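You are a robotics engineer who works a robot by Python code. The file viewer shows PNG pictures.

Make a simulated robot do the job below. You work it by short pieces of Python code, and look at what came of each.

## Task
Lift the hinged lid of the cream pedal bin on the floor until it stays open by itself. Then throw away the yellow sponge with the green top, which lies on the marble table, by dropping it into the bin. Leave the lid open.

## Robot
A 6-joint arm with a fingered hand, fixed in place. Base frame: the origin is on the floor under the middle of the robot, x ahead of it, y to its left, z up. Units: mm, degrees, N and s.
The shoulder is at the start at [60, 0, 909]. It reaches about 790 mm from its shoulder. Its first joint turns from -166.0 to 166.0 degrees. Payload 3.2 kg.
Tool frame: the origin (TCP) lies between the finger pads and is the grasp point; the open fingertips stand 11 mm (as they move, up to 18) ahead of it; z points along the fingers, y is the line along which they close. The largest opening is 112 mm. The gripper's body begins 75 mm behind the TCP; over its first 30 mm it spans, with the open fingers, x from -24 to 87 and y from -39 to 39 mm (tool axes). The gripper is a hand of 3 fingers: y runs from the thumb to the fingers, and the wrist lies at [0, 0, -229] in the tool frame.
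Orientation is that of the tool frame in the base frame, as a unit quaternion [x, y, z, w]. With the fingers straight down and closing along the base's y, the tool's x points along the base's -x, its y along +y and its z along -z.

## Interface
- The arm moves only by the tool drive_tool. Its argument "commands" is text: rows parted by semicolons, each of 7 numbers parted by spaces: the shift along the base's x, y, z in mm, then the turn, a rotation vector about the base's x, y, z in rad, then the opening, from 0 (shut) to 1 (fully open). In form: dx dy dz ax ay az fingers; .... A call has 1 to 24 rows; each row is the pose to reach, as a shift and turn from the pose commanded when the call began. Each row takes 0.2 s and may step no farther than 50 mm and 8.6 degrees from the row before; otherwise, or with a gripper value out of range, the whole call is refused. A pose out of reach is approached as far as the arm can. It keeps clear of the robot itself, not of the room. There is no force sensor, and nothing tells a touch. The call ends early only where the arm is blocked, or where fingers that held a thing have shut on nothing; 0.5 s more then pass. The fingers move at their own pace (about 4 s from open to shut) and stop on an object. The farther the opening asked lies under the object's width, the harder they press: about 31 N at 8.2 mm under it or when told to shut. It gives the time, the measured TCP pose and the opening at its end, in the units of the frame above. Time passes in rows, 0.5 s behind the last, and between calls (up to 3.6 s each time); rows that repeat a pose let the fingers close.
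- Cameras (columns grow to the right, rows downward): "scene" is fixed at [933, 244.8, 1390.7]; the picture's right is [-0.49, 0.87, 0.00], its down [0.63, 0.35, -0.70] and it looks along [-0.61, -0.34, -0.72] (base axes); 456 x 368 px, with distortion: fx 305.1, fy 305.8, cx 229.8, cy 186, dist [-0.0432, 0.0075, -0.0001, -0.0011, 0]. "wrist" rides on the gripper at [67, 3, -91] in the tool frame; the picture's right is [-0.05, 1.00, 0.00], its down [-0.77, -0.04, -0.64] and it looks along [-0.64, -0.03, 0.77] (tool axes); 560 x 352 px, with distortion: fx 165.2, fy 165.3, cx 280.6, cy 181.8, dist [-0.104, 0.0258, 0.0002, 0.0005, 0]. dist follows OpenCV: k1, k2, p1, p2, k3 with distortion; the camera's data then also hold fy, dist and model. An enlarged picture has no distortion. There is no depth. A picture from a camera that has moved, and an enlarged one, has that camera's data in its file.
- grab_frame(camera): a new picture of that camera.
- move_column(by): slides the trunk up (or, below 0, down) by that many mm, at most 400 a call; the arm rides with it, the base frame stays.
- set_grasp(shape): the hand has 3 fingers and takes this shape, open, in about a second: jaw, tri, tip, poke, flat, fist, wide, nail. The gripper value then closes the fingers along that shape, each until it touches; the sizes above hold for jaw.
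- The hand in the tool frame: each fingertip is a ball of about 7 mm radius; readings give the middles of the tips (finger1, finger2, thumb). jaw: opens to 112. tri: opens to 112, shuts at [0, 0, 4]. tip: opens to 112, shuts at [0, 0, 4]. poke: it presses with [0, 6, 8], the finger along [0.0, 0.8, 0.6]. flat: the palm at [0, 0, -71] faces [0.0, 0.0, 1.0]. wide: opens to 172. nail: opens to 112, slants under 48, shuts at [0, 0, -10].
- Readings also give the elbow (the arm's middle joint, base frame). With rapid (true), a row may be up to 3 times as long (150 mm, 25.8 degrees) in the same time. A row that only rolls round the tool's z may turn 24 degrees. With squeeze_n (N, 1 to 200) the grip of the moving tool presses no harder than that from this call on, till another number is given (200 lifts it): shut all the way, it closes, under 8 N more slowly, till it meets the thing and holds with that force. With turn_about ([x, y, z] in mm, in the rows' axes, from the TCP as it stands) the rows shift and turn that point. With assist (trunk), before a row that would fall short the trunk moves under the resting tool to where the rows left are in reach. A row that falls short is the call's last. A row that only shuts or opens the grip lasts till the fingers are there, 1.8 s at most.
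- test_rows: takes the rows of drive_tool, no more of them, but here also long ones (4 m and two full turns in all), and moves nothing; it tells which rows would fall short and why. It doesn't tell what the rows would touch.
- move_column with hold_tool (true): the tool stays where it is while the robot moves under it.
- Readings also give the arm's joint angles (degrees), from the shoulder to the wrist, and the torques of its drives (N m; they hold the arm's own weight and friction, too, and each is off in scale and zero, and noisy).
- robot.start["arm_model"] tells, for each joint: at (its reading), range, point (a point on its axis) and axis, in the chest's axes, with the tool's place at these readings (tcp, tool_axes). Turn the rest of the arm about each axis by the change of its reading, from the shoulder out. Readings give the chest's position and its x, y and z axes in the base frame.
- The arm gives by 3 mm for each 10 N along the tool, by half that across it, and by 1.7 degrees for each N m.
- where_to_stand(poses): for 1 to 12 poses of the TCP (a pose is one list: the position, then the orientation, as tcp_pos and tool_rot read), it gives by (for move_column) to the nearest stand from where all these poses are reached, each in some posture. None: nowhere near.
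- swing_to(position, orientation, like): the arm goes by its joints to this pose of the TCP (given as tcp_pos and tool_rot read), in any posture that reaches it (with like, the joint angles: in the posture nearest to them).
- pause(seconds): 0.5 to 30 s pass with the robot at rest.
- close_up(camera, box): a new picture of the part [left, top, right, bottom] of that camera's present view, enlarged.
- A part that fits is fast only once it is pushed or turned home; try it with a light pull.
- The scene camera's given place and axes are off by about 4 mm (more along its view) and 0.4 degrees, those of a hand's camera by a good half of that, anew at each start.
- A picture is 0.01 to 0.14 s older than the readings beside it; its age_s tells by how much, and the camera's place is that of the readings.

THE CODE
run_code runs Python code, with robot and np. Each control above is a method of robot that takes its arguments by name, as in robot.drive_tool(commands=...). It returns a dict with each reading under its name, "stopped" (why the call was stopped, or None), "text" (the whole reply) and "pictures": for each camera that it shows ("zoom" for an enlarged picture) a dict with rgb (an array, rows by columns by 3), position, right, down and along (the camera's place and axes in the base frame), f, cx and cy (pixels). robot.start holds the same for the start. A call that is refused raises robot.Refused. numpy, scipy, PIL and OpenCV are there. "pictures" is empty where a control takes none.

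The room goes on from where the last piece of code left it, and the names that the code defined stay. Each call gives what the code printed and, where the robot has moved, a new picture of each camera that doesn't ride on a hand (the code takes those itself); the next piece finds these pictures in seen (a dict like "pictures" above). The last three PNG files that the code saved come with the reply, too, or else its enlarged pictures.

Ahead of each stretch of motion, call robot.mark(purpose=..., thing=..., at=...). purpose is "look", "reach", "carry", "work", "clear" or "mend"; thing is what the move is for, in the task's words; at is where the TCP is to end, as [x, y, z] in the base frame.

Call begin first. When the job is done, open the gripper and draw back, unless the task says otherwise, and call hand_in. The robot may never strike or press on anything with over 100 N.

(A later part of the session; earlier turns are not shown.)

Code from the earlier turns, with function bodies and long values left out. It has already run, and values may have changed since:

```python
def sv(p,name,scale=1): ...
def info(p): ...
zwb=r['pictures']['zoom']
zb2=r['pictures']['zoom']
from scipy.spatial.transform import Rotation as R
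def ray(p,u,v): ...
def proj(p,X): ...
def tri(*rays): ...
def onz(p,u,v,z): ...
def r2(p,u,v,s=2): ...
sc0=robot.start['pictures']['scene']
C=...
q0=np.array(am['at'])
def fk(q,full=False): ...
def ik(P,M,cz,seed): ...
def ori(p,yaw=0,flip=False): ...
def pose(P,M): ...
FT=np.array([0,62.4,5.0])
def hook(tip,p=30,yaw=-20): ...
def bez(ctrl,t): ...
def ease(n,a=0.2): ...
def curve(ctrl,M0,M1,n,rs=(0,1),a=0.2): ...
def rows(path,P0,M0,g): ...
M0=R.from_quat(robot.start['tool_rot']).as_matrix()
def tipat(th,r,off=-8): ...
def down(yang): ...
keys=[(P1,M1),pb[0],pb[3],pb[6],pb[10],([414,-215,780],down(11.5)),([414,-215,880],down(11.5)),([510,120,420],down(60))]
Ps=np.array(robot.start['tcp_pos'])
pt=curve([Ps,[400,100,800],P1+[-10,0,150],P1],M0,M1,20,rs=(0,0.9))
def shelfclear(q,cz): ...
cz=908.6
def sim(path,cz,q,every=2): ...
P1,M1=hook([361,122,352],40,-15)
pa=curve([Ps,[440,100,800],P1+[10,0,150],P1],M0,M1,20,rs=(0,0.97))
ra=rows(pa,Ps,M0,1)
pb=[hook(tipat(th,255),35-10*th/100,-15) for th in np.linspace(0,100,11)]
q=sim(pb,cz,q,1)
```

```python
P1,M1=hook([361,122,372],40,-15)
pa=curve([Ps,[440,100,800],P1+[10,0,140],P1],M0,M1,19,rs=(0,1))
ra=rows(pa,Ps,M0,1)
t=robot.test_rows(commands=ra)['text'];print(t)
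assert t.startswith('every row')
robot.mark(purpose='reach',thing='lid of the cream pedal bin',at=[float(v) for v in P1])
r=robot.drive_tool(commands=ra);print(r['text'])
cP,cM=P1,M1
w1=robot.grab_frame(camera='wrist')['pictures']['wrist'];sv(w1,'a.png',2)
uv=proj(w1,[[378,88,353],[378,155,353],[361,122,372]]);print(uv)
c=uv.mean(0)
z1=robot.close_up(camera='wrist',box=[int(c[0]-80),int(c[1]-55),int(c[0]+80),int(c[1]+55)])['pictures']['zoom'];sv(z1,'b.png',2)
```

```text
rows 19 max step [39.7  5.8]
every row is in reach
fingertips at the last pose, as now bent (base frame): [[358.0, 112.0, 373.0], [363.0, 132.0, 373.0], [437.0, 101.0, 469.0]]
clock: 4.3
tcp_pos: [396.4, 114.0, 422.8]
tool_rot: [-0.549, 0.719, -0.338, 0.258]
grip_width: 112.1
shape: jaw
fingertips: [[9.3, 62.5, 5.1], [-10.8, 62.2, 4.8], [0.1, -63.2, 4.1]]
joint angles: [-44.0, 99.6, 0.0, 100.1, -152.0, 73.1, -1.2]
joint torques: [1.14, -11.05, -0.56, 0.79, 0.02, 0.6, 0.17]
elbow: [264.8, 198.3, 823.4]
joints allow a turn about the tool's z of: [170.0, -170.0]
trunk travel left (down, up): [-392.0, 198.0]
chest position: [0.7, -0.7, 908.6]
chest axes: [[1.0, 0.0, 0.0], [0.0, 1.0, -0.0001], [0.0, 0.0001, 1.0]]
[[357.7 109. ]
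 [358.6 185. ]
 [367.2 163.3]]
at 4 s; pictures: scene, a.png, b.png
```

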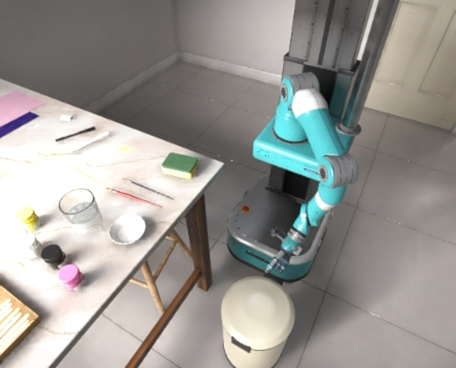

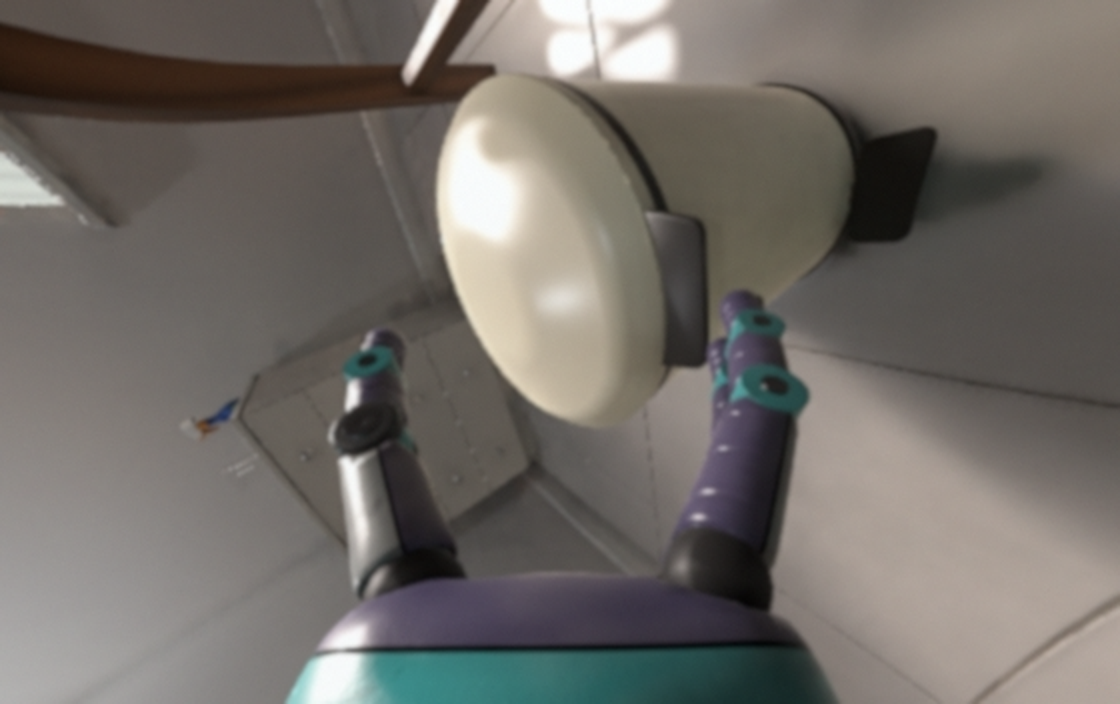

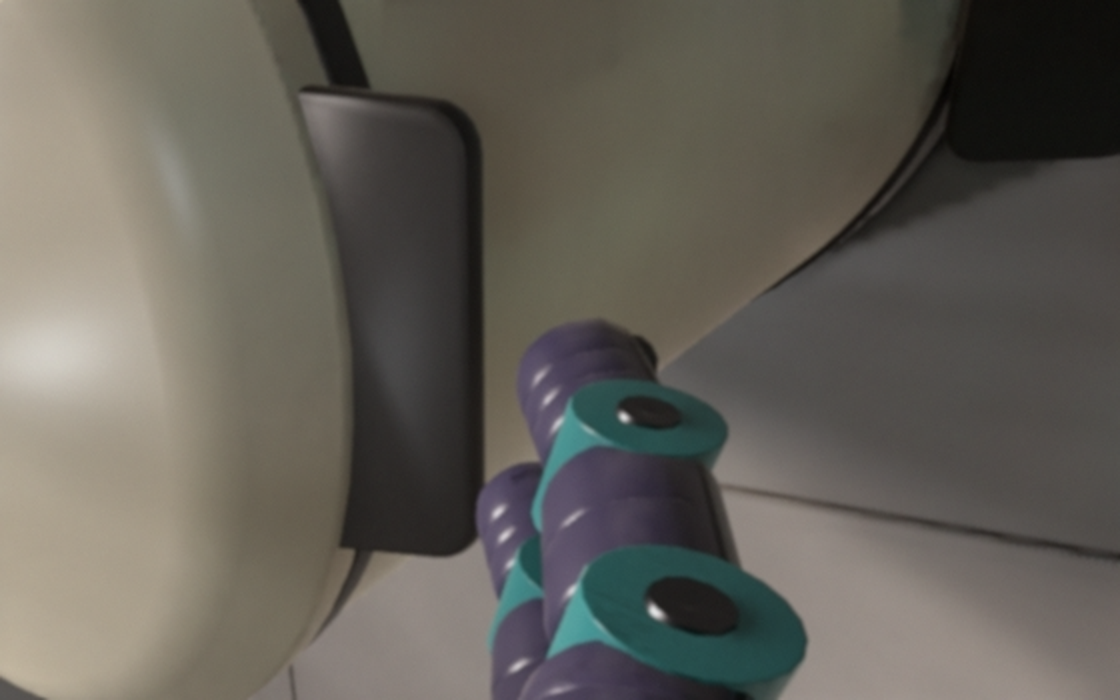

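```python
print(info(z1))
def triw(*rays):
    X=tri(*rays)[0];A=np.zeros((3,3));b=np.zeros(3)
    for o,d in rays:
        w=1/(2+0.006*np.linalg.norm(X-o))**2;M=w*(np.eye(3)-np.outer(d,d));A+=M;b+=M@o
    X=np.linalg.solve(A,b)
    return X.round(1),[round(float(np.linalg.norm(np.cross(X-o,d))),1) for o,d in rays]
print('tab -y',triw(r2(zwb,500,152),r2(zb2,352,198),r2(z1,475,102)))
print('tab +y',triw(r2(zwb,622,148),r2(zb2,625,328),r2(z1,480,557)))
print('root -y',triw(r2(zwb,488,212),r2(zb2,290,275),r2(z1,298,92)))
print('root +y',triw(r2(zwb,626,204),r2(zb2,603,432),r2(z1,340,547)))
Mm=R.from_quat(r['tool_rot']).as_matrix();tips=np.array(r['tcp_pos'])+np.array(r['fingertips'])@Mm.T
print(tips,proj(z1,tips[:2])*2)
for z in (350,354,358): print(z,onz(z1,482/2,350/2,z-2),onz(z1,350/2,350/2,z))
# lid/body gap
for z in (342,346,350):
    for u,v in ((300,0),(332,85),(340,0),(369,88)):
        X=onz(z1,u/2,v/2,z);print(z,(u,v),X,np.linalg.norm(X[:2]-[525,120]).round(1))
```

```text
{'position': array([308.8,  68.9, 478. ]), 'right': array([-0.6,  0.2, -0.8]), 'down': array([-0.2,  0.9,  0.4]), 'along': array([ 0.8,  0.5, -0.5]), 'f': 476.4, 'cx': 23.4, 'cy': 270.5, 'age_s': 0.097}
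tab -y (array([380.2,  86.7, 357. ]), [3.0, 5.5, 0.2])
tab +y (array([380.6, 153.4, 356.3]), [3.5, 6.2, 0.1])
root -y (array([406. ,  82.4, 358.7]), [4.0, 5.8, 0.3])
root +y (array([406.2, 158.4, 357.7]), [3.3, 6.3, 0.2])
[[359.3 114.5 371.4]
 [364.5 133.9 371.8]
 [438.3 102.5 468.8]] [[581.  371.4]
 [530.7 511.7]]
350 [384.9 122.9 348. ] [407.1 124.4 350. ]
354 [382.6 121.2 352. ] [404.  122.7 354. ]
358 [380.2 119.6 356. ] [400.9 120.9 358. ]
342 (300, 0) [417.8  71.6 342. ] 117.6
342 (332, 85) [413.   84.3 342. ] 117.6
342 (340, 0) [410.5  72.8 342. ] 123.8
342 (369, 88) [406.3  85.4 342. ] 123.6
346 (300, 0) [414.6  71.5 346. ] 120.6
346 (332, 85) [410.   83.8 346. ] 120.6
346 (340, 0) [407.5  72.7 346. ] 126.7
346 (369, 88) [403.5  84.9 346. ] 126.5
350 (300, 0) [411.4  71.5 350. ] 123.5
350 (332, 85) [406.9  83.4 350. ] 123.6
350 (340, 0) [404.5  72.6 350. ] 129.5
350 (369, 88) [400.6  84.4 350. ] 129.4
at 4 s; pictures: none, as the robot has not moved
```

```python
H=np.array([648,119.5,351.])
def tipcurve(ctrl,p0,p1,n,yaw=-15,a=0.2):
    c=curve(ctrl,np.eye(3),np.eye(3),n,a=a)
    return [hook(P,p0+(p1-p0)*s,yaw) for (P,_),s in zip(c,ease(n,a))]
ph=tipcurve([[361,122,372],[359,120,338],[364,119.5,333],[388.5,119.5,332]],40,37,6)
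rh=rows(ph,cP,cM,1)
ths=np.array([-1.5,1.5,5.5,10.5,16.5,23,29.5,36,42.5,48.5,53,55])
pl=[hook(tipat(th,259-5*max(th,0)/55,-6),37-5*max(th,0)/55,-15) for th in ths]
for P,M in ph+pl: print(P+M@FT)
t=robot.test_rows(commands=rows(ph+pl,cP,cM,1))['text'];print(t)
assert t.startswith('every row')
robot.mark(purpose='reach',thing='lid of the cream pedal bin',at=[float(v) for v in ph[-1][0]])
r=robot.drive_tool(commands=rh);print(r['text']);cP,cM=ph[-1]
z2=robot.close_up(camera='wrist',box=[270,90,430,210])['pictures']['zoom'];sv(z2,'a.png',2)
assert r['stopped'] is None and np.linalg.norm(np.array(r['tcp_pos'])-cP)<4
robot.mark(purpose='work',thing='lid of the cream pedal bin',at=[float(v) for v in pl[-1][0]])
r=robot.drive_tool(commands=rows(pl,cP,cM,1));print(r['text']);cP,cM=pl[-1]
w2=robot.grab_frame(camera='wrist')['pictures']['wrist'];sv(w2,'b.png',2)
s2=robot.close_up(camera='scene',box=[180,230,340,368])['pictures']['zoom'];sv(s2,'c.png',2)
```

```text
rows 6 max step [11.7  0.6]
[360.7 121.7 366.9]
[360.7 121.  354.8]
[363.  120.2 342.9]
[371.6 119.7 334.6]
[383.4 119.5 332.3]
[388.5 119.5 332. ]
[389.2 119.5 338.2]
[389.1 119.5 351.8]
[390.1 119.5 369.8]
[393.2 119.5 392.1]
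[399.4 119.5 418.4]
[409.2 119.5 445.9]
[422.  119.5 472. ]
[437.6 119.5 496.5]
[455.8 119.5 518.9]
[474.8 119.5 537.7]
[490.2 119.5 550.4]
[497.4 119.5 555.6]
rows 18 max step [29.3  0.6]
every row is in reach
fingertips at the last pose, as now bent (base frame): [[494.0, 110.0, 556.0], [499.0, 129.0, 556.0], [559.0, 103.0, 663.0]]
clock: 5.9
tcp_pos: [417.5, 111.0, 384.6]
tool_rot: [-0.545, 0.709, -0.355, 0.271]
grip_width: 112.1
shape: jaw
fingertips: [[9.3, 62.5, 5.1], [-9.6, 64.2, 4.2], [0.1, -63.2, 4.1]]
joint angles: [-41.1, 108.1, 0.0, 85.4, -150.7, 72.1, -7.4]
joint torques: [1.12, -12.08, -0.59, -0.26, -0.09, 0.8, 0.19]
elbow: [264.0, 178.6, 783.7]
joints allow a turn about the tool's z of: [180.0, -160.0]
trunk travel left (down, up): [-392.0, 198.0]
chest position: [0.6, -0.7, 908.6]
chest axes: [[1.0, 0.0, 0.0001], [0.0, 1.0, -0.0001], [-0.0001, 0.0001, 1.0]]
rows 12 max step [29.3  0.6]
clock: 8.7
tcp_pos: [523.8, 112.5, 612.1]
tool_rot: [-0.532, 0.694, -0.385, 0.295]
grip_width: 111.7
shape: jaw
fingertips: [[9.3, 62.5, 5.1], [-10.6, 63.1, 4.3], [0.6, -63.6, 3.2]]
joint angles: [-30.4, 66.8, 0.0, 112.9, -153.1, 67.8, -18.6]
joint torques: [0.83, -12.18, -0.6, -1.34, -0.17, 0.71, 0.17]
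elbow: [304.4, 144.7, 993.4]
joints allow a turn about the tool's z of: [190.0, -150.0]
trunk travel left (down, up): [-392.0, 198.0]
chest position: [0.6, -0.7, 908.6]
chest axes: [[1.0, 0.0, 0.0001], [0.0, 1.0, -0.0001], [-0.0001, 0.0001, 1.0]]
at 9 s; pictures: scene, a.png, b.png, c.png
```

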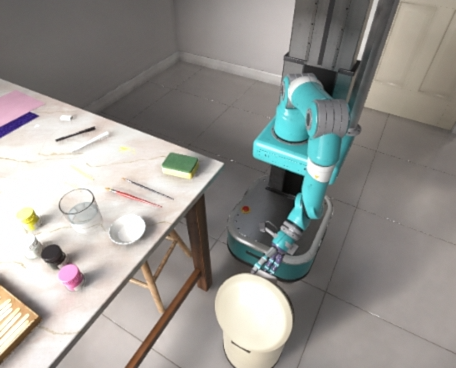

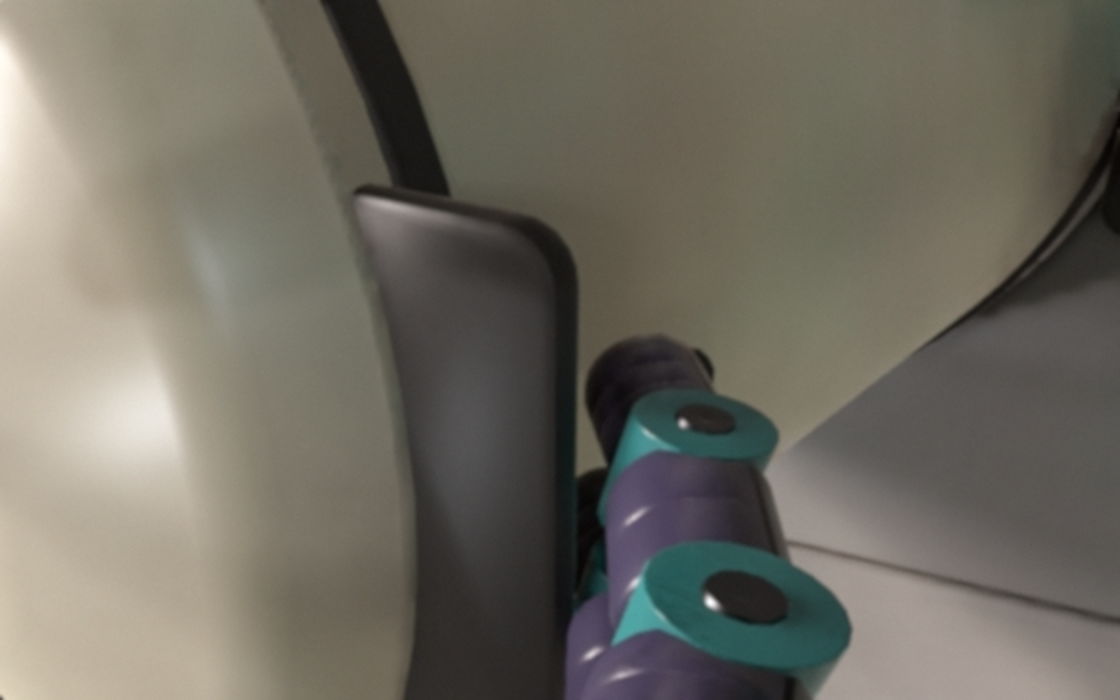

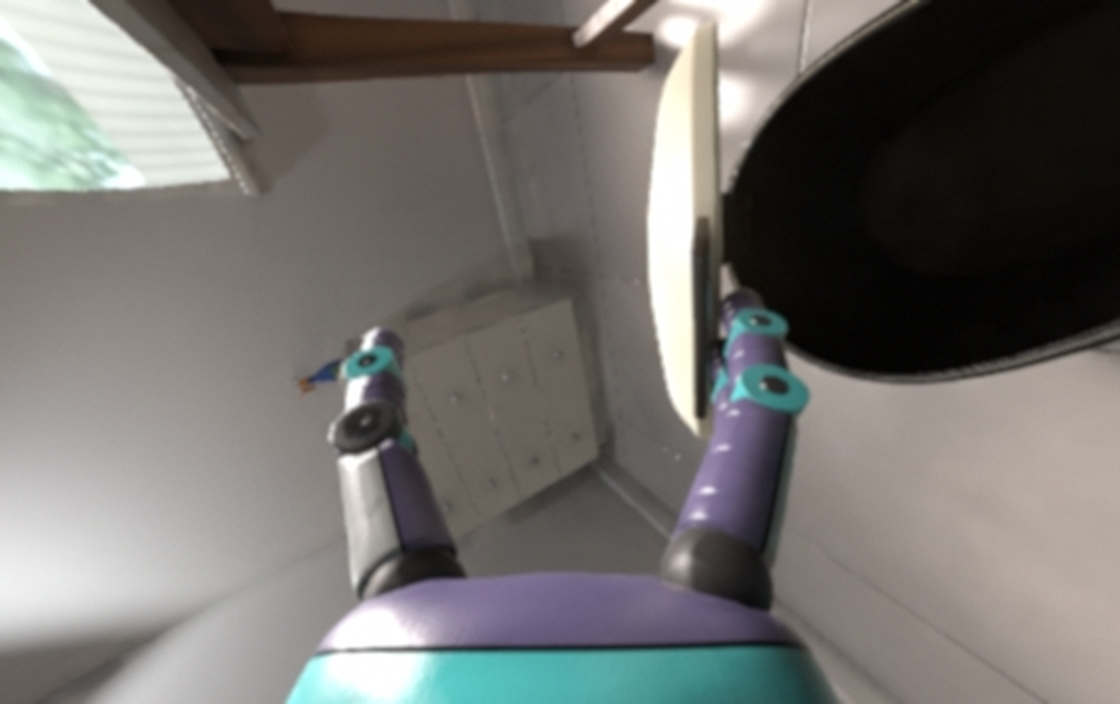

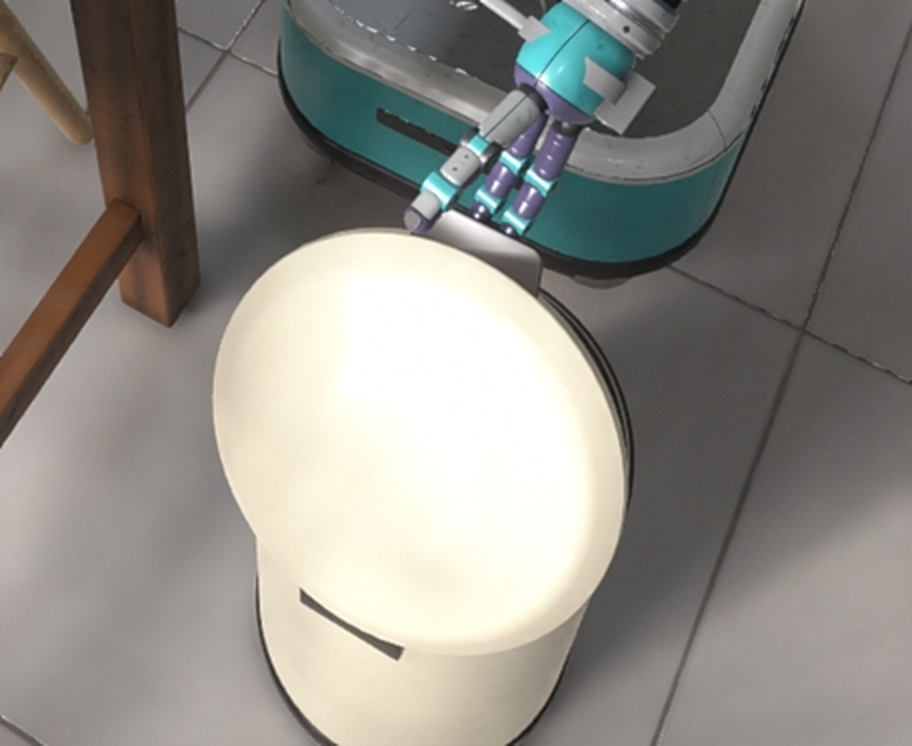

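```python
a=triw(r2(w2,703,216),r2(s2,452,203));b=triw(r2(w2,703,418),r2(s2,543,252));print(a,b)
T=(a[0]+b[0])/2;print(T,np.linalg.norm((T-H)[[0,2]]),np.degrees(np.arctan2(T[2]-H[2],H[0]-T[0])))
z3=robot.close_up(camera='wrist',box=[280,70,430,220])['pictures']['zoom'];sv(z3,'a.png',2)
s3=robot.close_up(camera='scene',box=[220,320,276,365])['pictures']['zoom'];sv(s3,'b.png',2)
```

```text
(array([497.3,  82.5, 572. ]), [2.3, 19.4]) (array([499.1, 153.8, 570.2]), [0.7, 5.3])
[498.2 118.2 571.1] 266.2405866880555 55.76080753177359
at 9 s; pictures: a.png, b.png
```

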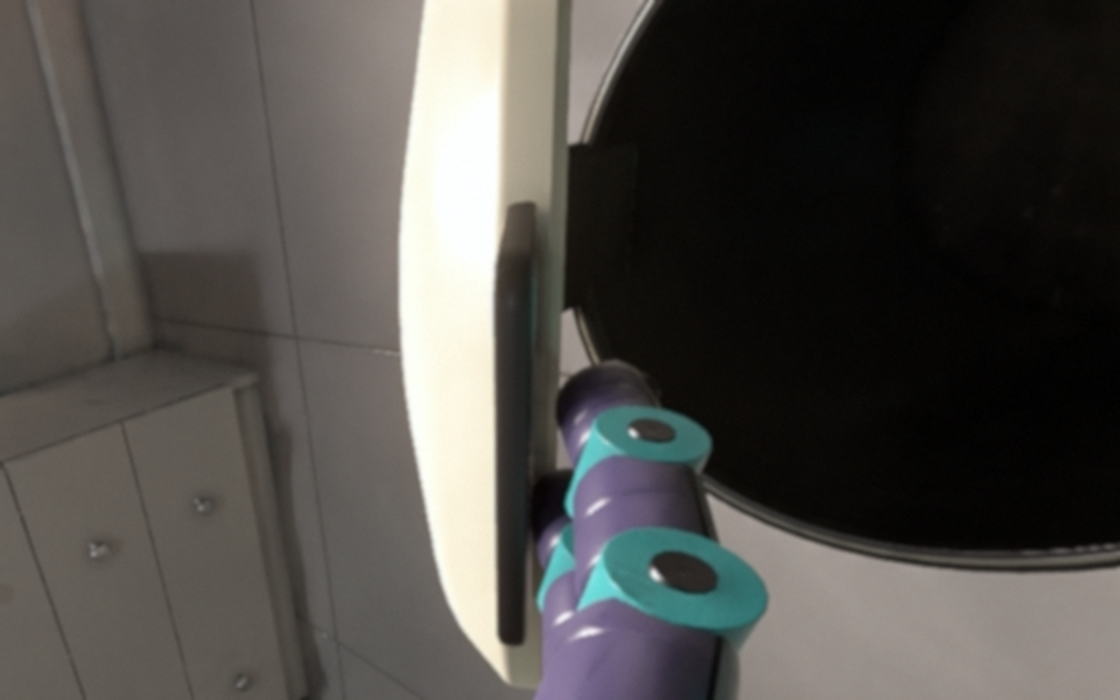

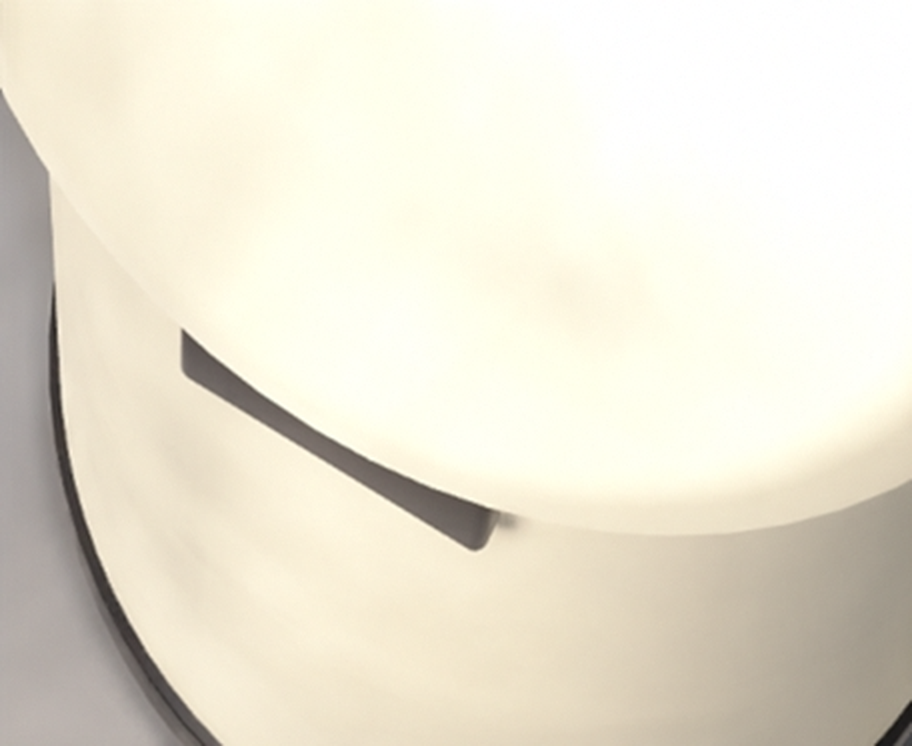

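```python
ths=np.array([57.5,62.5,68.5,74.5,80,84.5,88,91,93])
pl=[hook(tipat(th,254-2*(th-55)/38,-6),32-4*(th-55)/38,-15) for th in ths]
rr=rows(pl,cP,cM,1);t=robot.test_rows(commands=rr)['text'];print(t);assert t.startswith('every row')
robot.mark(purpose='work',thing='lid of the cream pedal bin',at=[float(v) for v in pl[-1][0]])
r=robot.drive_tool(commands=rr);print(r['text']);cP,cM=pl[-1]
w3=robot.grab_frame(camera='wrist')['pictures']['wrist'];sv(w3,'b.png',2)
s4=robot.close_up(camera='scene',box=[170,250,320,368])['pictures']['zoom'];sv(s4,'c.png',2)
```

```text
rows 9 max step [26.1  0.6]
every row is in reach
fingertips at the last pose, as now bent (base frame): [[652.0, 110.0, 604.0], [656.0, 130.0, 603.0], [710.0, 104.0, 715.0]]
clock: 11.0
tcp_pos: [678.6, 113.7, 661.0]
tool_rot: [-0.521, 0.68, -0.408, 0.315]
grip_width: 111.9
shape: jaw
fingertips: [[9.3, 62.5, 5.1], [-10.6, 63.1, 4.3], [0.6, -63.6, 3.2]]
joint angles: [-21.3, 70.9, 0.0, 78.0, -137.4, 46.2, -40.2]
joint torques: [1.06, -14.49, -0.55, -3.58, -0.29, 0.4, 0.13]
elbow: [330.2, 107.0, 977.5]
joints allow a turn about the tool's z of: [210.0, -130.0]
trunk travel left (down, up): [-392.0, 198.0]
chest position: [0.6, -0.7, 908.6]
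chest axes: [[1.0, 0.0, 0.0001], [0.0, 1.0, -0.0001], [-0.0001, 0.0001, 1.0]]
at 11 s; pictures: scene, b.png, c.png
```

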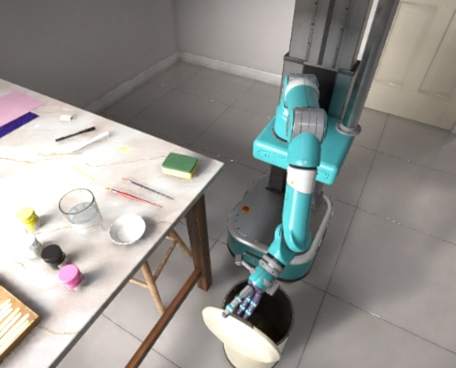

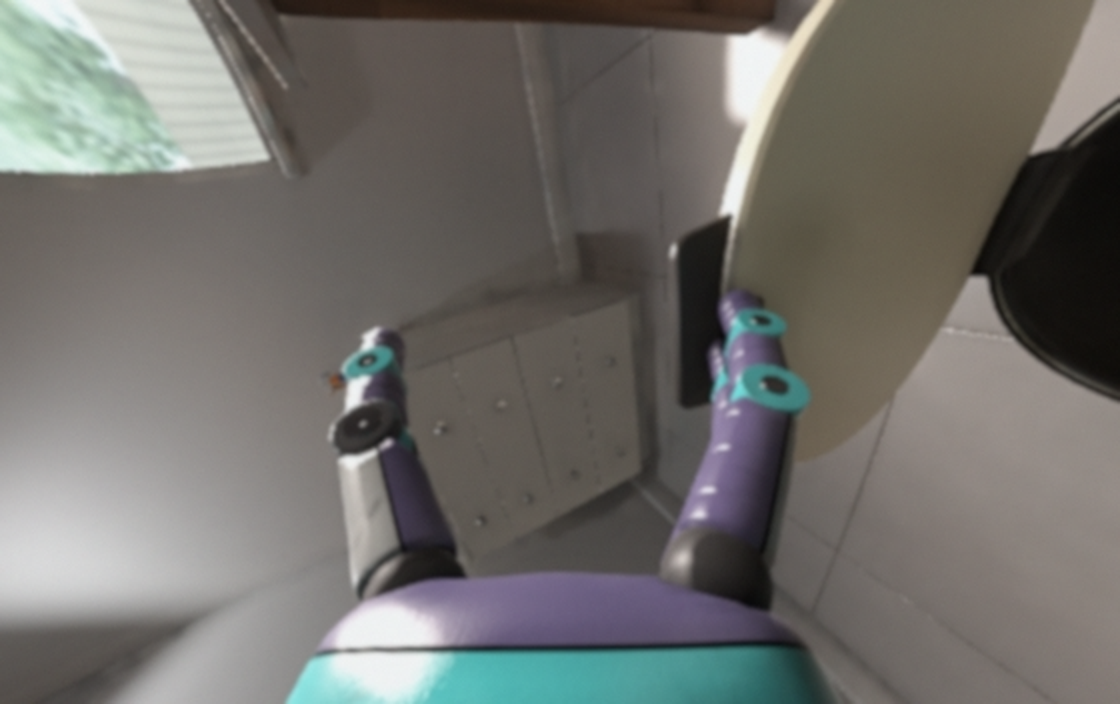

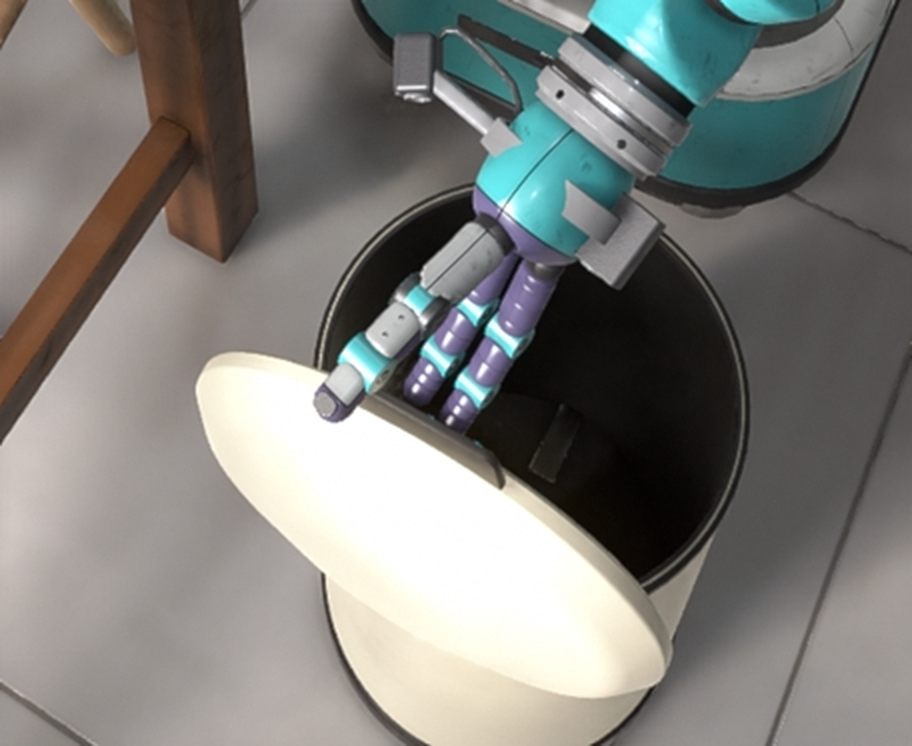

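```python
g=robot.grab_frame(camera='wrist');w4=g['pictures']['wrist'];sv(w4,'b.png',2);print(g['text'])
s5=robot.close_up(camera='scene',box=[170,250,320,368])['pictures']['zoom'];sv(s5,'c.png',2)
s6=robot.close_up(camera='scene',box=[215,298,271,343])['pictures']['zoom'];sv(s6,'a.png',2)
```

```text
taken
at 11 s; pictures: b.png, c.png, a.png
```

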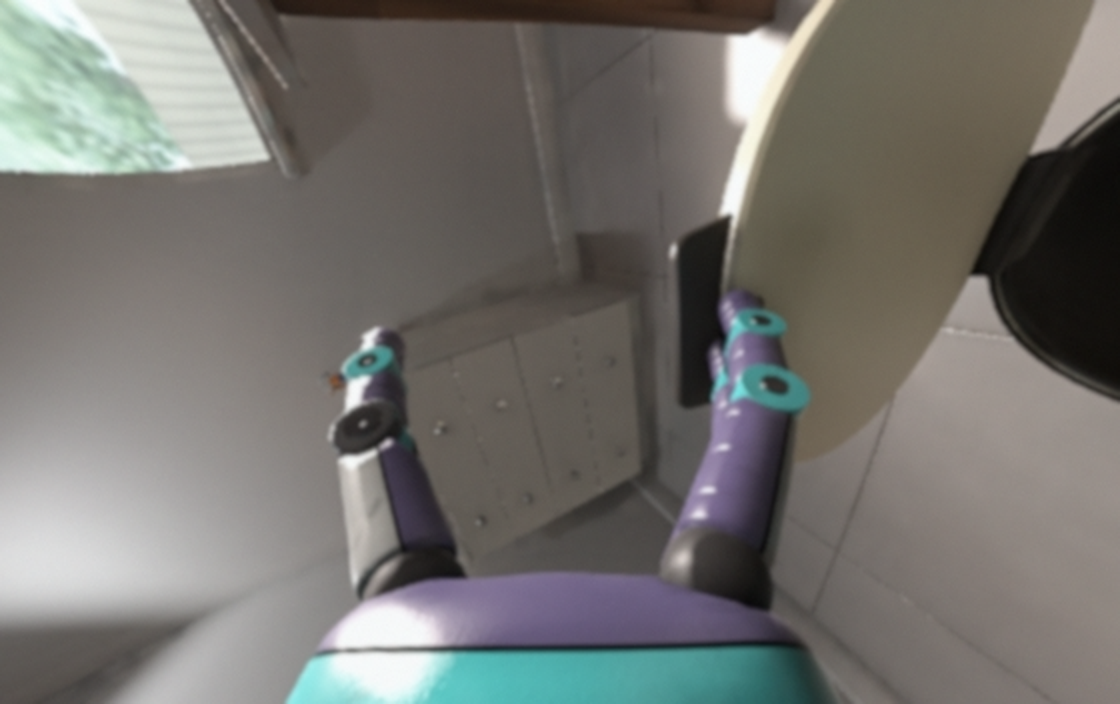

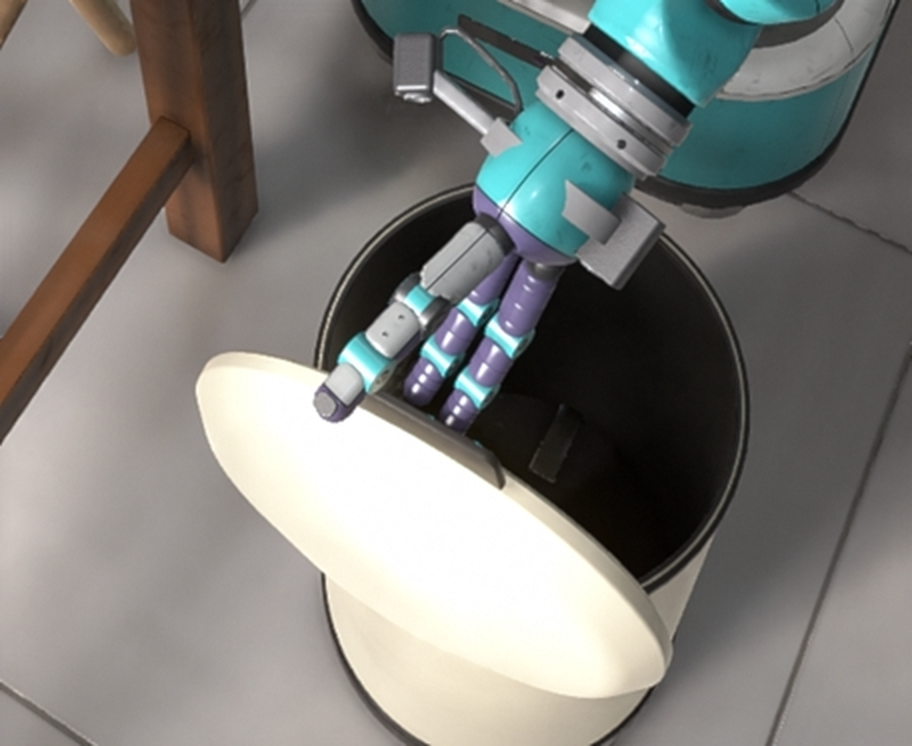

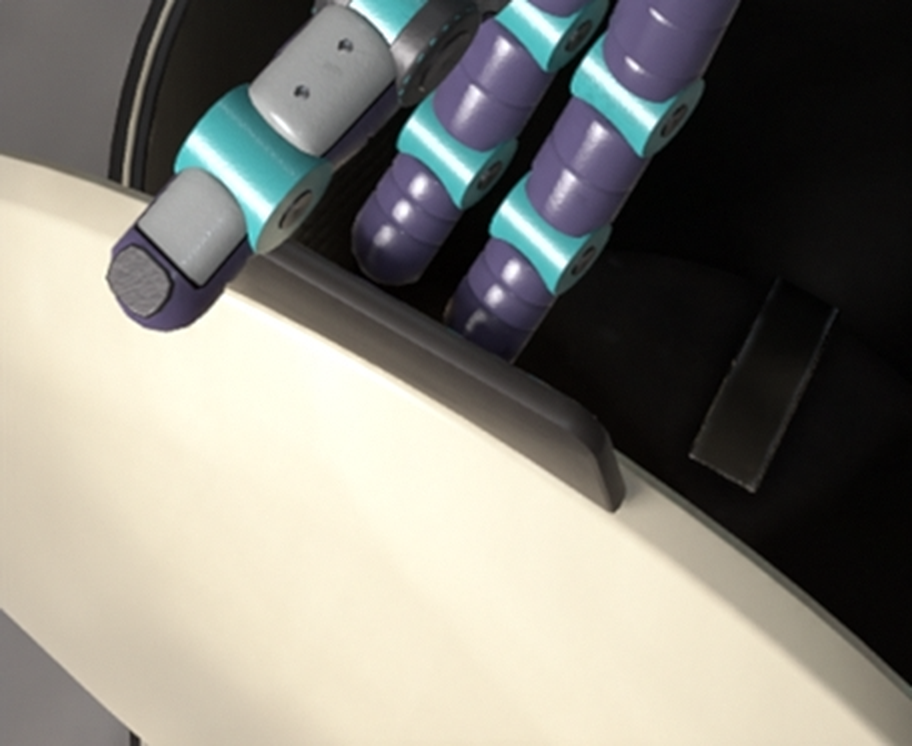

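```python
ths=np.array([94.5,96.3,98,99])
pl=[hook(tipat(th,252,-6),28,-15) for th in ths]
rr=rows(pl,cP,cM,1);t=robot.test_rows(commands=rr)['text'];print(t);assert t.startswith('every row')
robot.mark(purpose='work',thing='lid of the cream pedal bin',at=[float(v) for v in pl[-1][0]])
r=robot.drive_tool(commands=rr);print(r['text']);cP,cM=pl[-1];print(cP)
w5=robot.grab_frame(camera='wrist')['pictures']['wrist'];sv(w5,'b.png',2)
s7=robot.close_up(camera='scene',box=[170,250,320,368])['pictures']['zoom'];sv(s7,'c.png',2)
```

```text
rows 4 max step [7.9 0. ]
every row is in reach
fingertips at the last pose, as now bent (base frame): [[678.0, 110.0, 602.0], [682.0, 130.0, 601.0], [737.0, 104.0, 713.0]]
clock: 12.3
tcp_pos: [700.6, 113.9, 660.5]
tool_rot: [-0.523, 0.682, -0.402, 0.314]
grip_width: 112.0
shape: jaw
fingertips: [[9.3, 62.5, 5.1], [-9.5, 64.3, 3.4], [0.6, -63.6, 3.2]]
joint angles: [-20.2, 73.9, 0.0, 69.3, -130.7, 41.0, -46.6]
joint torques: [1.29, -13.24, -0.53, -3.8, -0.33, 0.31, 0.22]
elbow: [336.6, 100.1, 954.9]
joints allow a turn about the tool's z of: [220.0, -120.0]
trunk travel left (down, up): [-392.0, 198.0]
chest position: [-0.3, -0.0, 909.0]
chest axes: [[1.0, 0.0002, 0.001], [-0.0002, 1.0, 0.0], [-0.001, 0.0, 1.0]]
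[705.5 113.1 658.3]
at 12 s; pictures: scene, b.png, c.png
```

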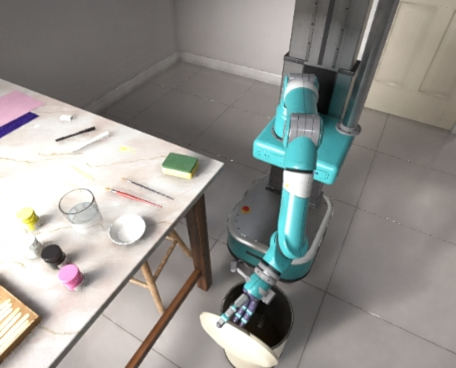

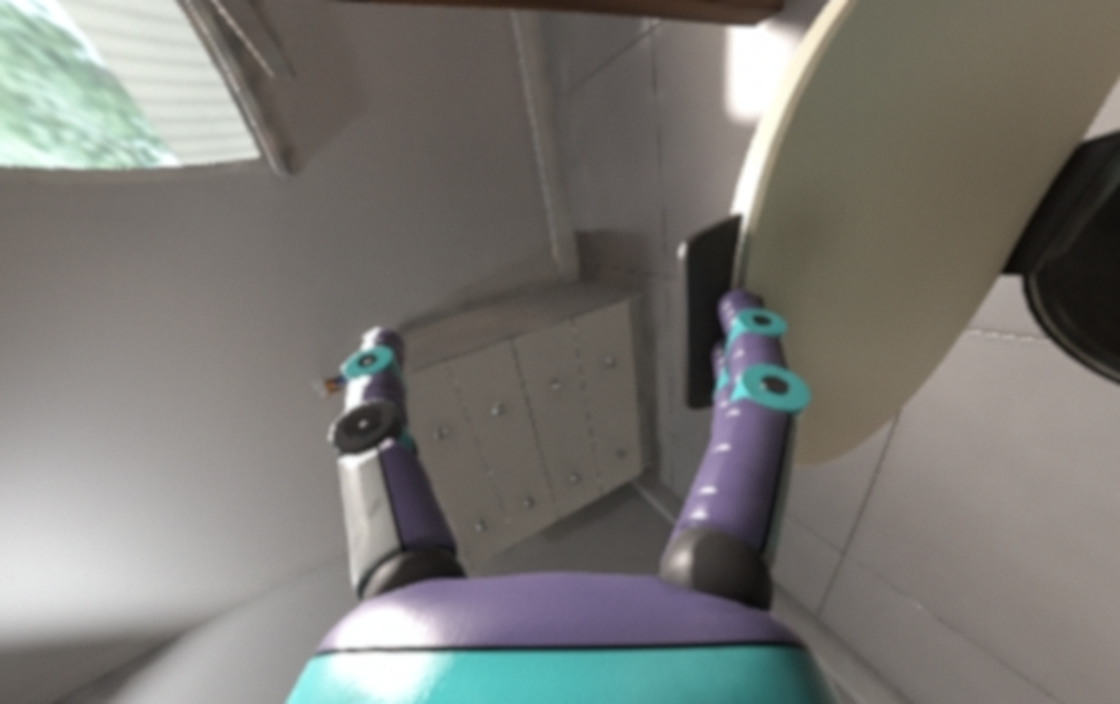

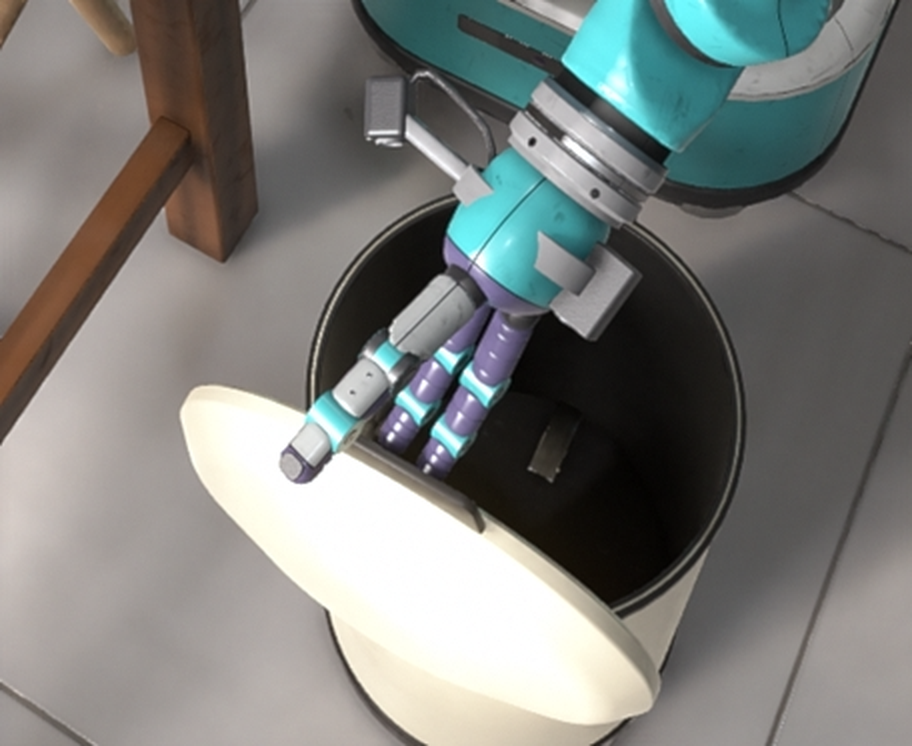

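```python
tp0=cP+cM@FT
pl=[hook(tp0+[-d,0,dz],28,-15) for d,dz in ((4,0.5),(9,1.5),(14,2.3),(19,3),(25,4),(35,5),(48,6),(56,7))]
rr=rows(pl,cP,cM,1)
robot.mark(purpose='clear',thing='lid of the cream pedal bin',at=[float(v) for v in pl[-1][0]])
r=robot.drive_tool(commands=rr);print(r['text']);cP,cM=pl[-1];print(cP)
w6=robot.grab_frame(camera='wrist')['pictures']['wrist'];sv(w6,'b.png',2)
s8=robot.close_up(camera='scene',box=[170,250,320,368])['pictures']['zoom'];sv(s8,'c.png',2)
```

```text
rows 8 max step [13.  0.]
clock: 14.4
tcp_pos: [648.3, 112.8, 667.0]
tool_rot: [-0.522, 0.678, -0.409, 0.317]
grip_width: 111.5
shape: jaw
fingertips: [[9.3, 62.5, 5.1], [-9.3, 62.3, 4.6], [0.6, -63.6, 3.2]]
joint angles: [-22.8, 66.5, 0.0, 88.5, -142.5, 51.2, -35.0]
joint torques: [1.15, -14.01, -0.62, -3.24, -0.16, 0.42, 0.09]
elbow: [324.2, 110.8, 995.5]
joints allow a turn about the tool's z of: [200.0, -130.0]
trunk travel left (down, up): [-392.0, 198.0]
chest position: [0.8, -0.7, 909.0]
chest axes: [[1.0, 0.0, 0.0], [0.0, 1.0, -0.0001], [0.0, 0.0001, 1.0]]
[649.5 113.1 665.3]
at 14 s; pictures: scene, b.png, c.png
```

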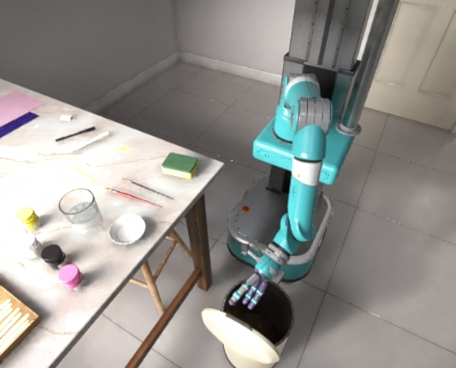

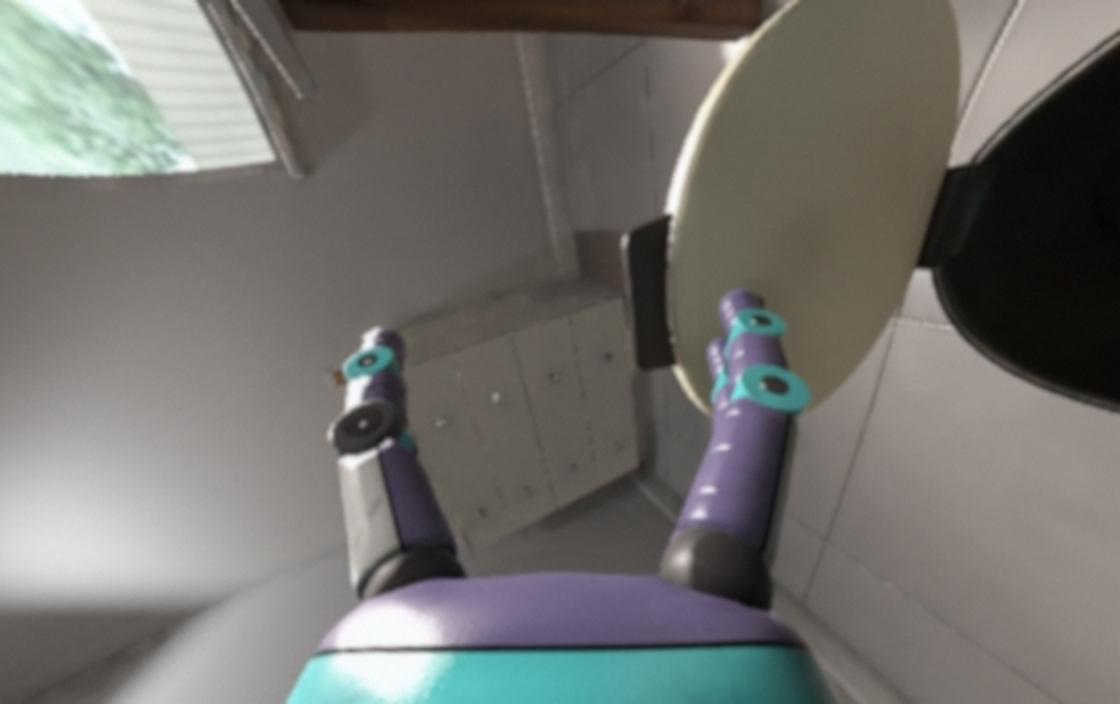

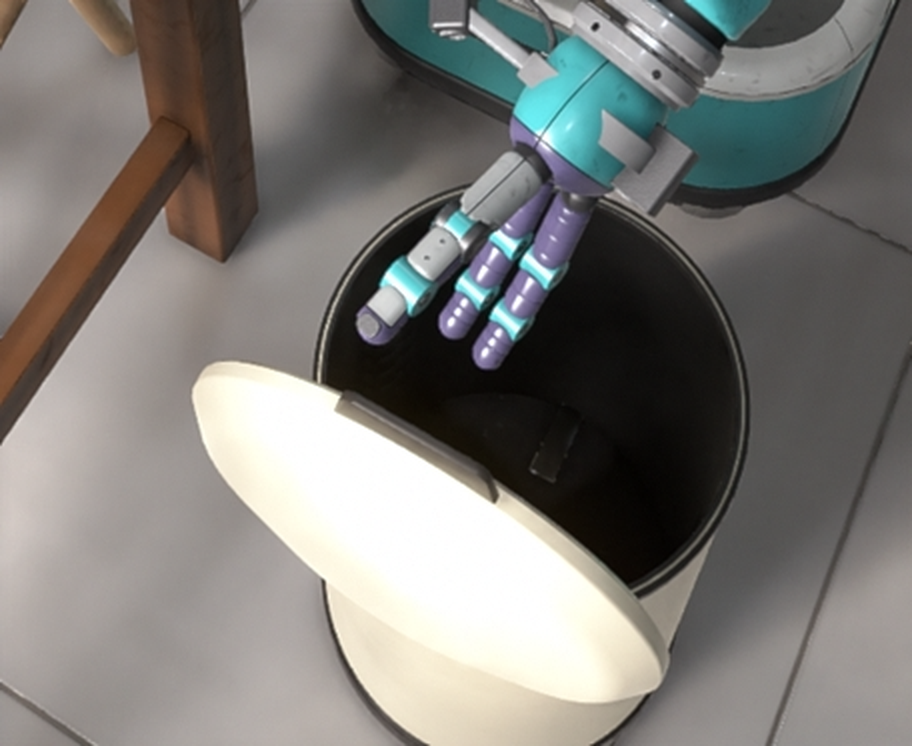

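```python
Ms=down(11.7);Pp=np.array([414,-215,862.])
ps=curve([cP,cP+[-90,10,130],[425,-130,950],Pp],cP,Ms,24,rs=(0,1),a=0.12)
gs=np.interp(np.arange(24),[0,10,20,23],[1,1,0.84,0.84])
rr=rows(ps,cP,cM,gs);q=sim(ps,cz,np.array(r['joint angles']),1)
print(robot.test_rows(commands=rr)['text'])
HP=np.array([[10,70,11],[-10,70,11],[0,-71,11],[87,20,-80],[87,-20,-80],[87,0,-115],[-50,0,-75]])
def tabclear(P,M):
    X=P+HP@M.T;return np.linalg.norm(X-np.clip(X,[325,-2000,730],[1300,-112,765]),axis=1).min()
print([round(tabclear(*k)) for k in ps])
```

```text
Traceback (most recent call last):
  File "code18", line 2, in <module>
    ps=curve([cP,cP+[-90,10,130],[425,-130,950],Pp],cP,Ms,24,rs=(0,1),a=0.12)
  File "code6", line 14, in curve
    sl=Slerp([0,1],R.from_matrix([M0,M1]));out=[]
                   ~~~~~~~~~~~~~^^^^^^^^^
ValueError: setting an array element with a sequence. The requested array has an inhomogeneous shape after 2 dimensions. The detected shape was (2, 3) + inhomogeneous part.
at 14 s; pictures: none, as the robot has not moved
```

```python
ps=curve([cP,cP+[-90,10,130],[425,-130,950],Pp],cM,Ms,24,rs=(0,1),a=0.12)
gs=np.interp(np.arange(24),[0,10,20,23],[1,1,0.84,0.84])
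rr=rows(ps,cP,cM,gs);q=sim(ps,cz,np.array(r['joint angles']),1)
print(robot.test_rows(commands=rr)['text'])
HP=np.array([[10,70,11],[-10,70,11],[0,-71,11],[87,20,-80],[87,-20,-80],[87,0,-115],[-50,0,-75]])
def tabclear(P,M):
    X=P+HP@M.T;return np.linalg.norm(X-np.clip(X,[325,-2000,730],[1300,-112,765]),axis=1).min()
print([round(tabclear(*k)) for k in ps])
```

```text
rows 24 max step [24.   7.4]
0 [647.2 113.3 668.7] [ -23.3   66.     0.    88.5 -140.2   51.1  -35.7] 0.0 wr [453.  168.1 776.7] shelf 259
1 [640.  113.2 679. ] [ -24.4   63.9    0.    89.8 -135.6   51.5  -35.9] 0.0 wr [449.1 175.2 788.9] shelf 259
2 [627.9 110.9 695.8] [ -25.8   60.4    0.    92.  -128.1   52.   -36.1] 0.0 wr [443.4 184.2 809.4] shelf 261
3 [614.1 105.3 714.6] [ -26.9   56.4    0.    94.1 -119.9   52.6  -36.6] 0.0 wr [438.1 190.7 833.3] shelf 266
4 [600.4  97.3 732.7] [ -27.5   52.5    0.    95.9 -112.1   53.2  -37.2] 0.0 wr [434.2 193.4 857.2] shelf 272
5 [587.   87.3 749.9] [ -27.5   48.6    0.    97.5 -104.6   53.8  -38.1] 0.0 wr [431.6 192.4 881. ] shelf 281
6 [573.8  75.6 766.3] [-27.1  44.8   0.   98.7 -97.5  54.6 -39.1] 0.0 wr [430.3 188.1 904.5] shelf 291
7 [560.9  62.6 781.9] [-26.1  41.2   0.   99.7 -90.7  55.4 -40.3] 0.0 wr [429.8 180.5 927.7] shelf 304
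8 [548.3  48.3 796.6] [-24.8  37.6   0.  100.5 -84.3  56.4 -41.6] 0.0 wr [430.2 169.8 950.3] shelf 318
9 [536.   33.  810.5] [-23.   34.2   0.  101.1 -78.2  57.6 -43.1] 0.0 wr [431.1 156.1 972.3] shelf 329
10 [523.9  16.9 823.5] [-20.7  31.    0.  101.4 -72.4  58.8 -44.7] 0.0 wr [432.3 139.4 993.6] shelf 335
11 [512.1  -0.2 835.7] [-17.9  28.    0.  101.5 -66.9  60.2 -46.4] 0.0 wr [ 433.5  120.  1013.9] shelf 336
12 [500.5 -18.  847. ] [-14.8  25.2   0.  101.4 -61.6  61.7 -48.3] 0.0 wr [ 434.6   97.7 1033.1] shelf 336
13 [489.1 -36.5 857.2] [-11.1  22.8   0.  101.  -56.6  63.3 -50.3] 0.0 wr [ 435.3   72.8 1050.9] shelf 335
14 [478.  -55.8 866.4] [ -7.   20.7   0.  100.4 -51.8  65.1 -52.5] 0.0 wr [ 435.5   45.4 1067.2] shelf 335
15 [467.2 -75.7 874.4] [ -2.5  19.1   0.   99.5 -47.2  67.1 -54.8] 0.0 wr [ 434.9   15.7 1081.6] shelf 334
16 [456.8 -96.4 880.8] [  2.4  18.1   0.   98.3 -42.9  69.1 -57.1] 0.0 wr [ 433.5  -16.3 1093.9] shelf 333
17 [ 446.7 -117.7  885.4] [  7.6  17.6   0.   96.7 -38.8  71.4 -59.5] 0.0 wr [ 431.2  -50.2 1103.5] shelf 331
18 [ 437.2 -139.7  887.7] [ 13.   17.9   0.   94.9 -34.9  73.6 -61.8] 0.0 wr [ 428.   -85.8 1109.9] shelf 328
19 [ 428.5 -162.   886.8] [ 18.6  18.9   0.   92.8 -31.3  75.9 -63.8] 0.0 wr [ 424.  -122.7 1112.2] shelf 326
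20 [ 421.  -184.3  881.6] [ 23.9  20.9   0.   90.5 -27.9  77.8 -65.2] 0.0 wr [ 419.6 -160.1 1109.1] shelf 324
21 [ 416.3 -202.3  872.6] [ 28.2  23.3   0.   88.5 -25.   79.  -65.7] 0.0 wr [ 416.1 -191.5 1101.1] shelf 322
22 [ 414.4 -212.   864.9] [ 30.5  25.1   0.   87.3 -23.2  79.5 -65.7] 0.0 wr [ 414.4 -209.4 1093.7] shelf 320
23 [ 414. -215.  862.] [ 31.2  25.8   0.   86.9 -22.6  79.6 -65.5] 0.0 wr [ 414.  -215.1 1090.8] shelf 320
every row is in reach
fingertips at the last pose, as now bent (base frame): [[471.0, -193.0, 857.0], [476.0, -212.0, 858.0], [350.0, -228.0, 858.0]]
[158, 161, 164, 166, 167, 157, 144, 132, 122, 114, 108, 106, 106, 108, 113, 116, 110, 106, 104, 105, 102, 95, 89, 86]
at 14 s; pictures: scene
```

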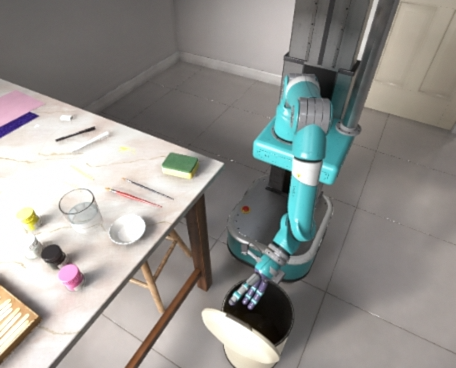

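```python
robot.mark(purpose='reach',thing='yellow sponge with the green top',at=[float(v) for v in Pp])
r=robot.drive_tool(commands=rr);print(r['text']);cP,cM=ps[-1]
w7=robot.grab_frame(camera='wrist')['pictures']['wrist'];sv(w7,'a.png',2)
uv=proj(w7,[c[0] for c in C]);print(uv);c=uv.mean(0)
z7=robot.close_up(camera='wrist',box=[int(c[0]-90),int(c[1]-65),int(c[0]+90),int(c[1]+65)])['pictures']['zoom'];sv(z7,'b.png',2)
print(proj(z7,[c[0] for c in C])*2)
```

```text
clock: 19.5
tcp_pos: [412.1, -215.7, 862.7]
tool_rot: [0.633, 0.774, -0.001, 0.0]
grip_width: 94.0
shape: jaw
fingertips: [[10.0, 54.1, 5.4], [-10.4, 54.0, 3.6], [-0.1, -53.9, 4.2]]
joint angles: [31.4, 25.6, 0.0, 87.2, -22.7, 79.4, -65.3]
joint torques: [0.65, -11.14, -0.59, -4.12, -0.12, 0.01, 0.18]
elbow: [194.5, -84.4, 1162.5]
joints allow a turn about the tool's z of: [230.0, -100.0]
trunk travel left (down, up): [-392.0, 198.0]
chest position: [0.8, -0.8, 909.0]
chest axes: [[1.0, 0.0, 0.0], [0.0, 1.0, 0.0], [0.0, 0.0, 1.0]]
[[258.  172.6]
 [243.7  87.8]
 [316.5  82.8]
 [311.2 170.8]]
[[440.  596.4]
 [360.9 154.1]
 [740.  126.7]
 [706.4 587.3]]
at 20 s; pictures: scene, a.png, b.png
```

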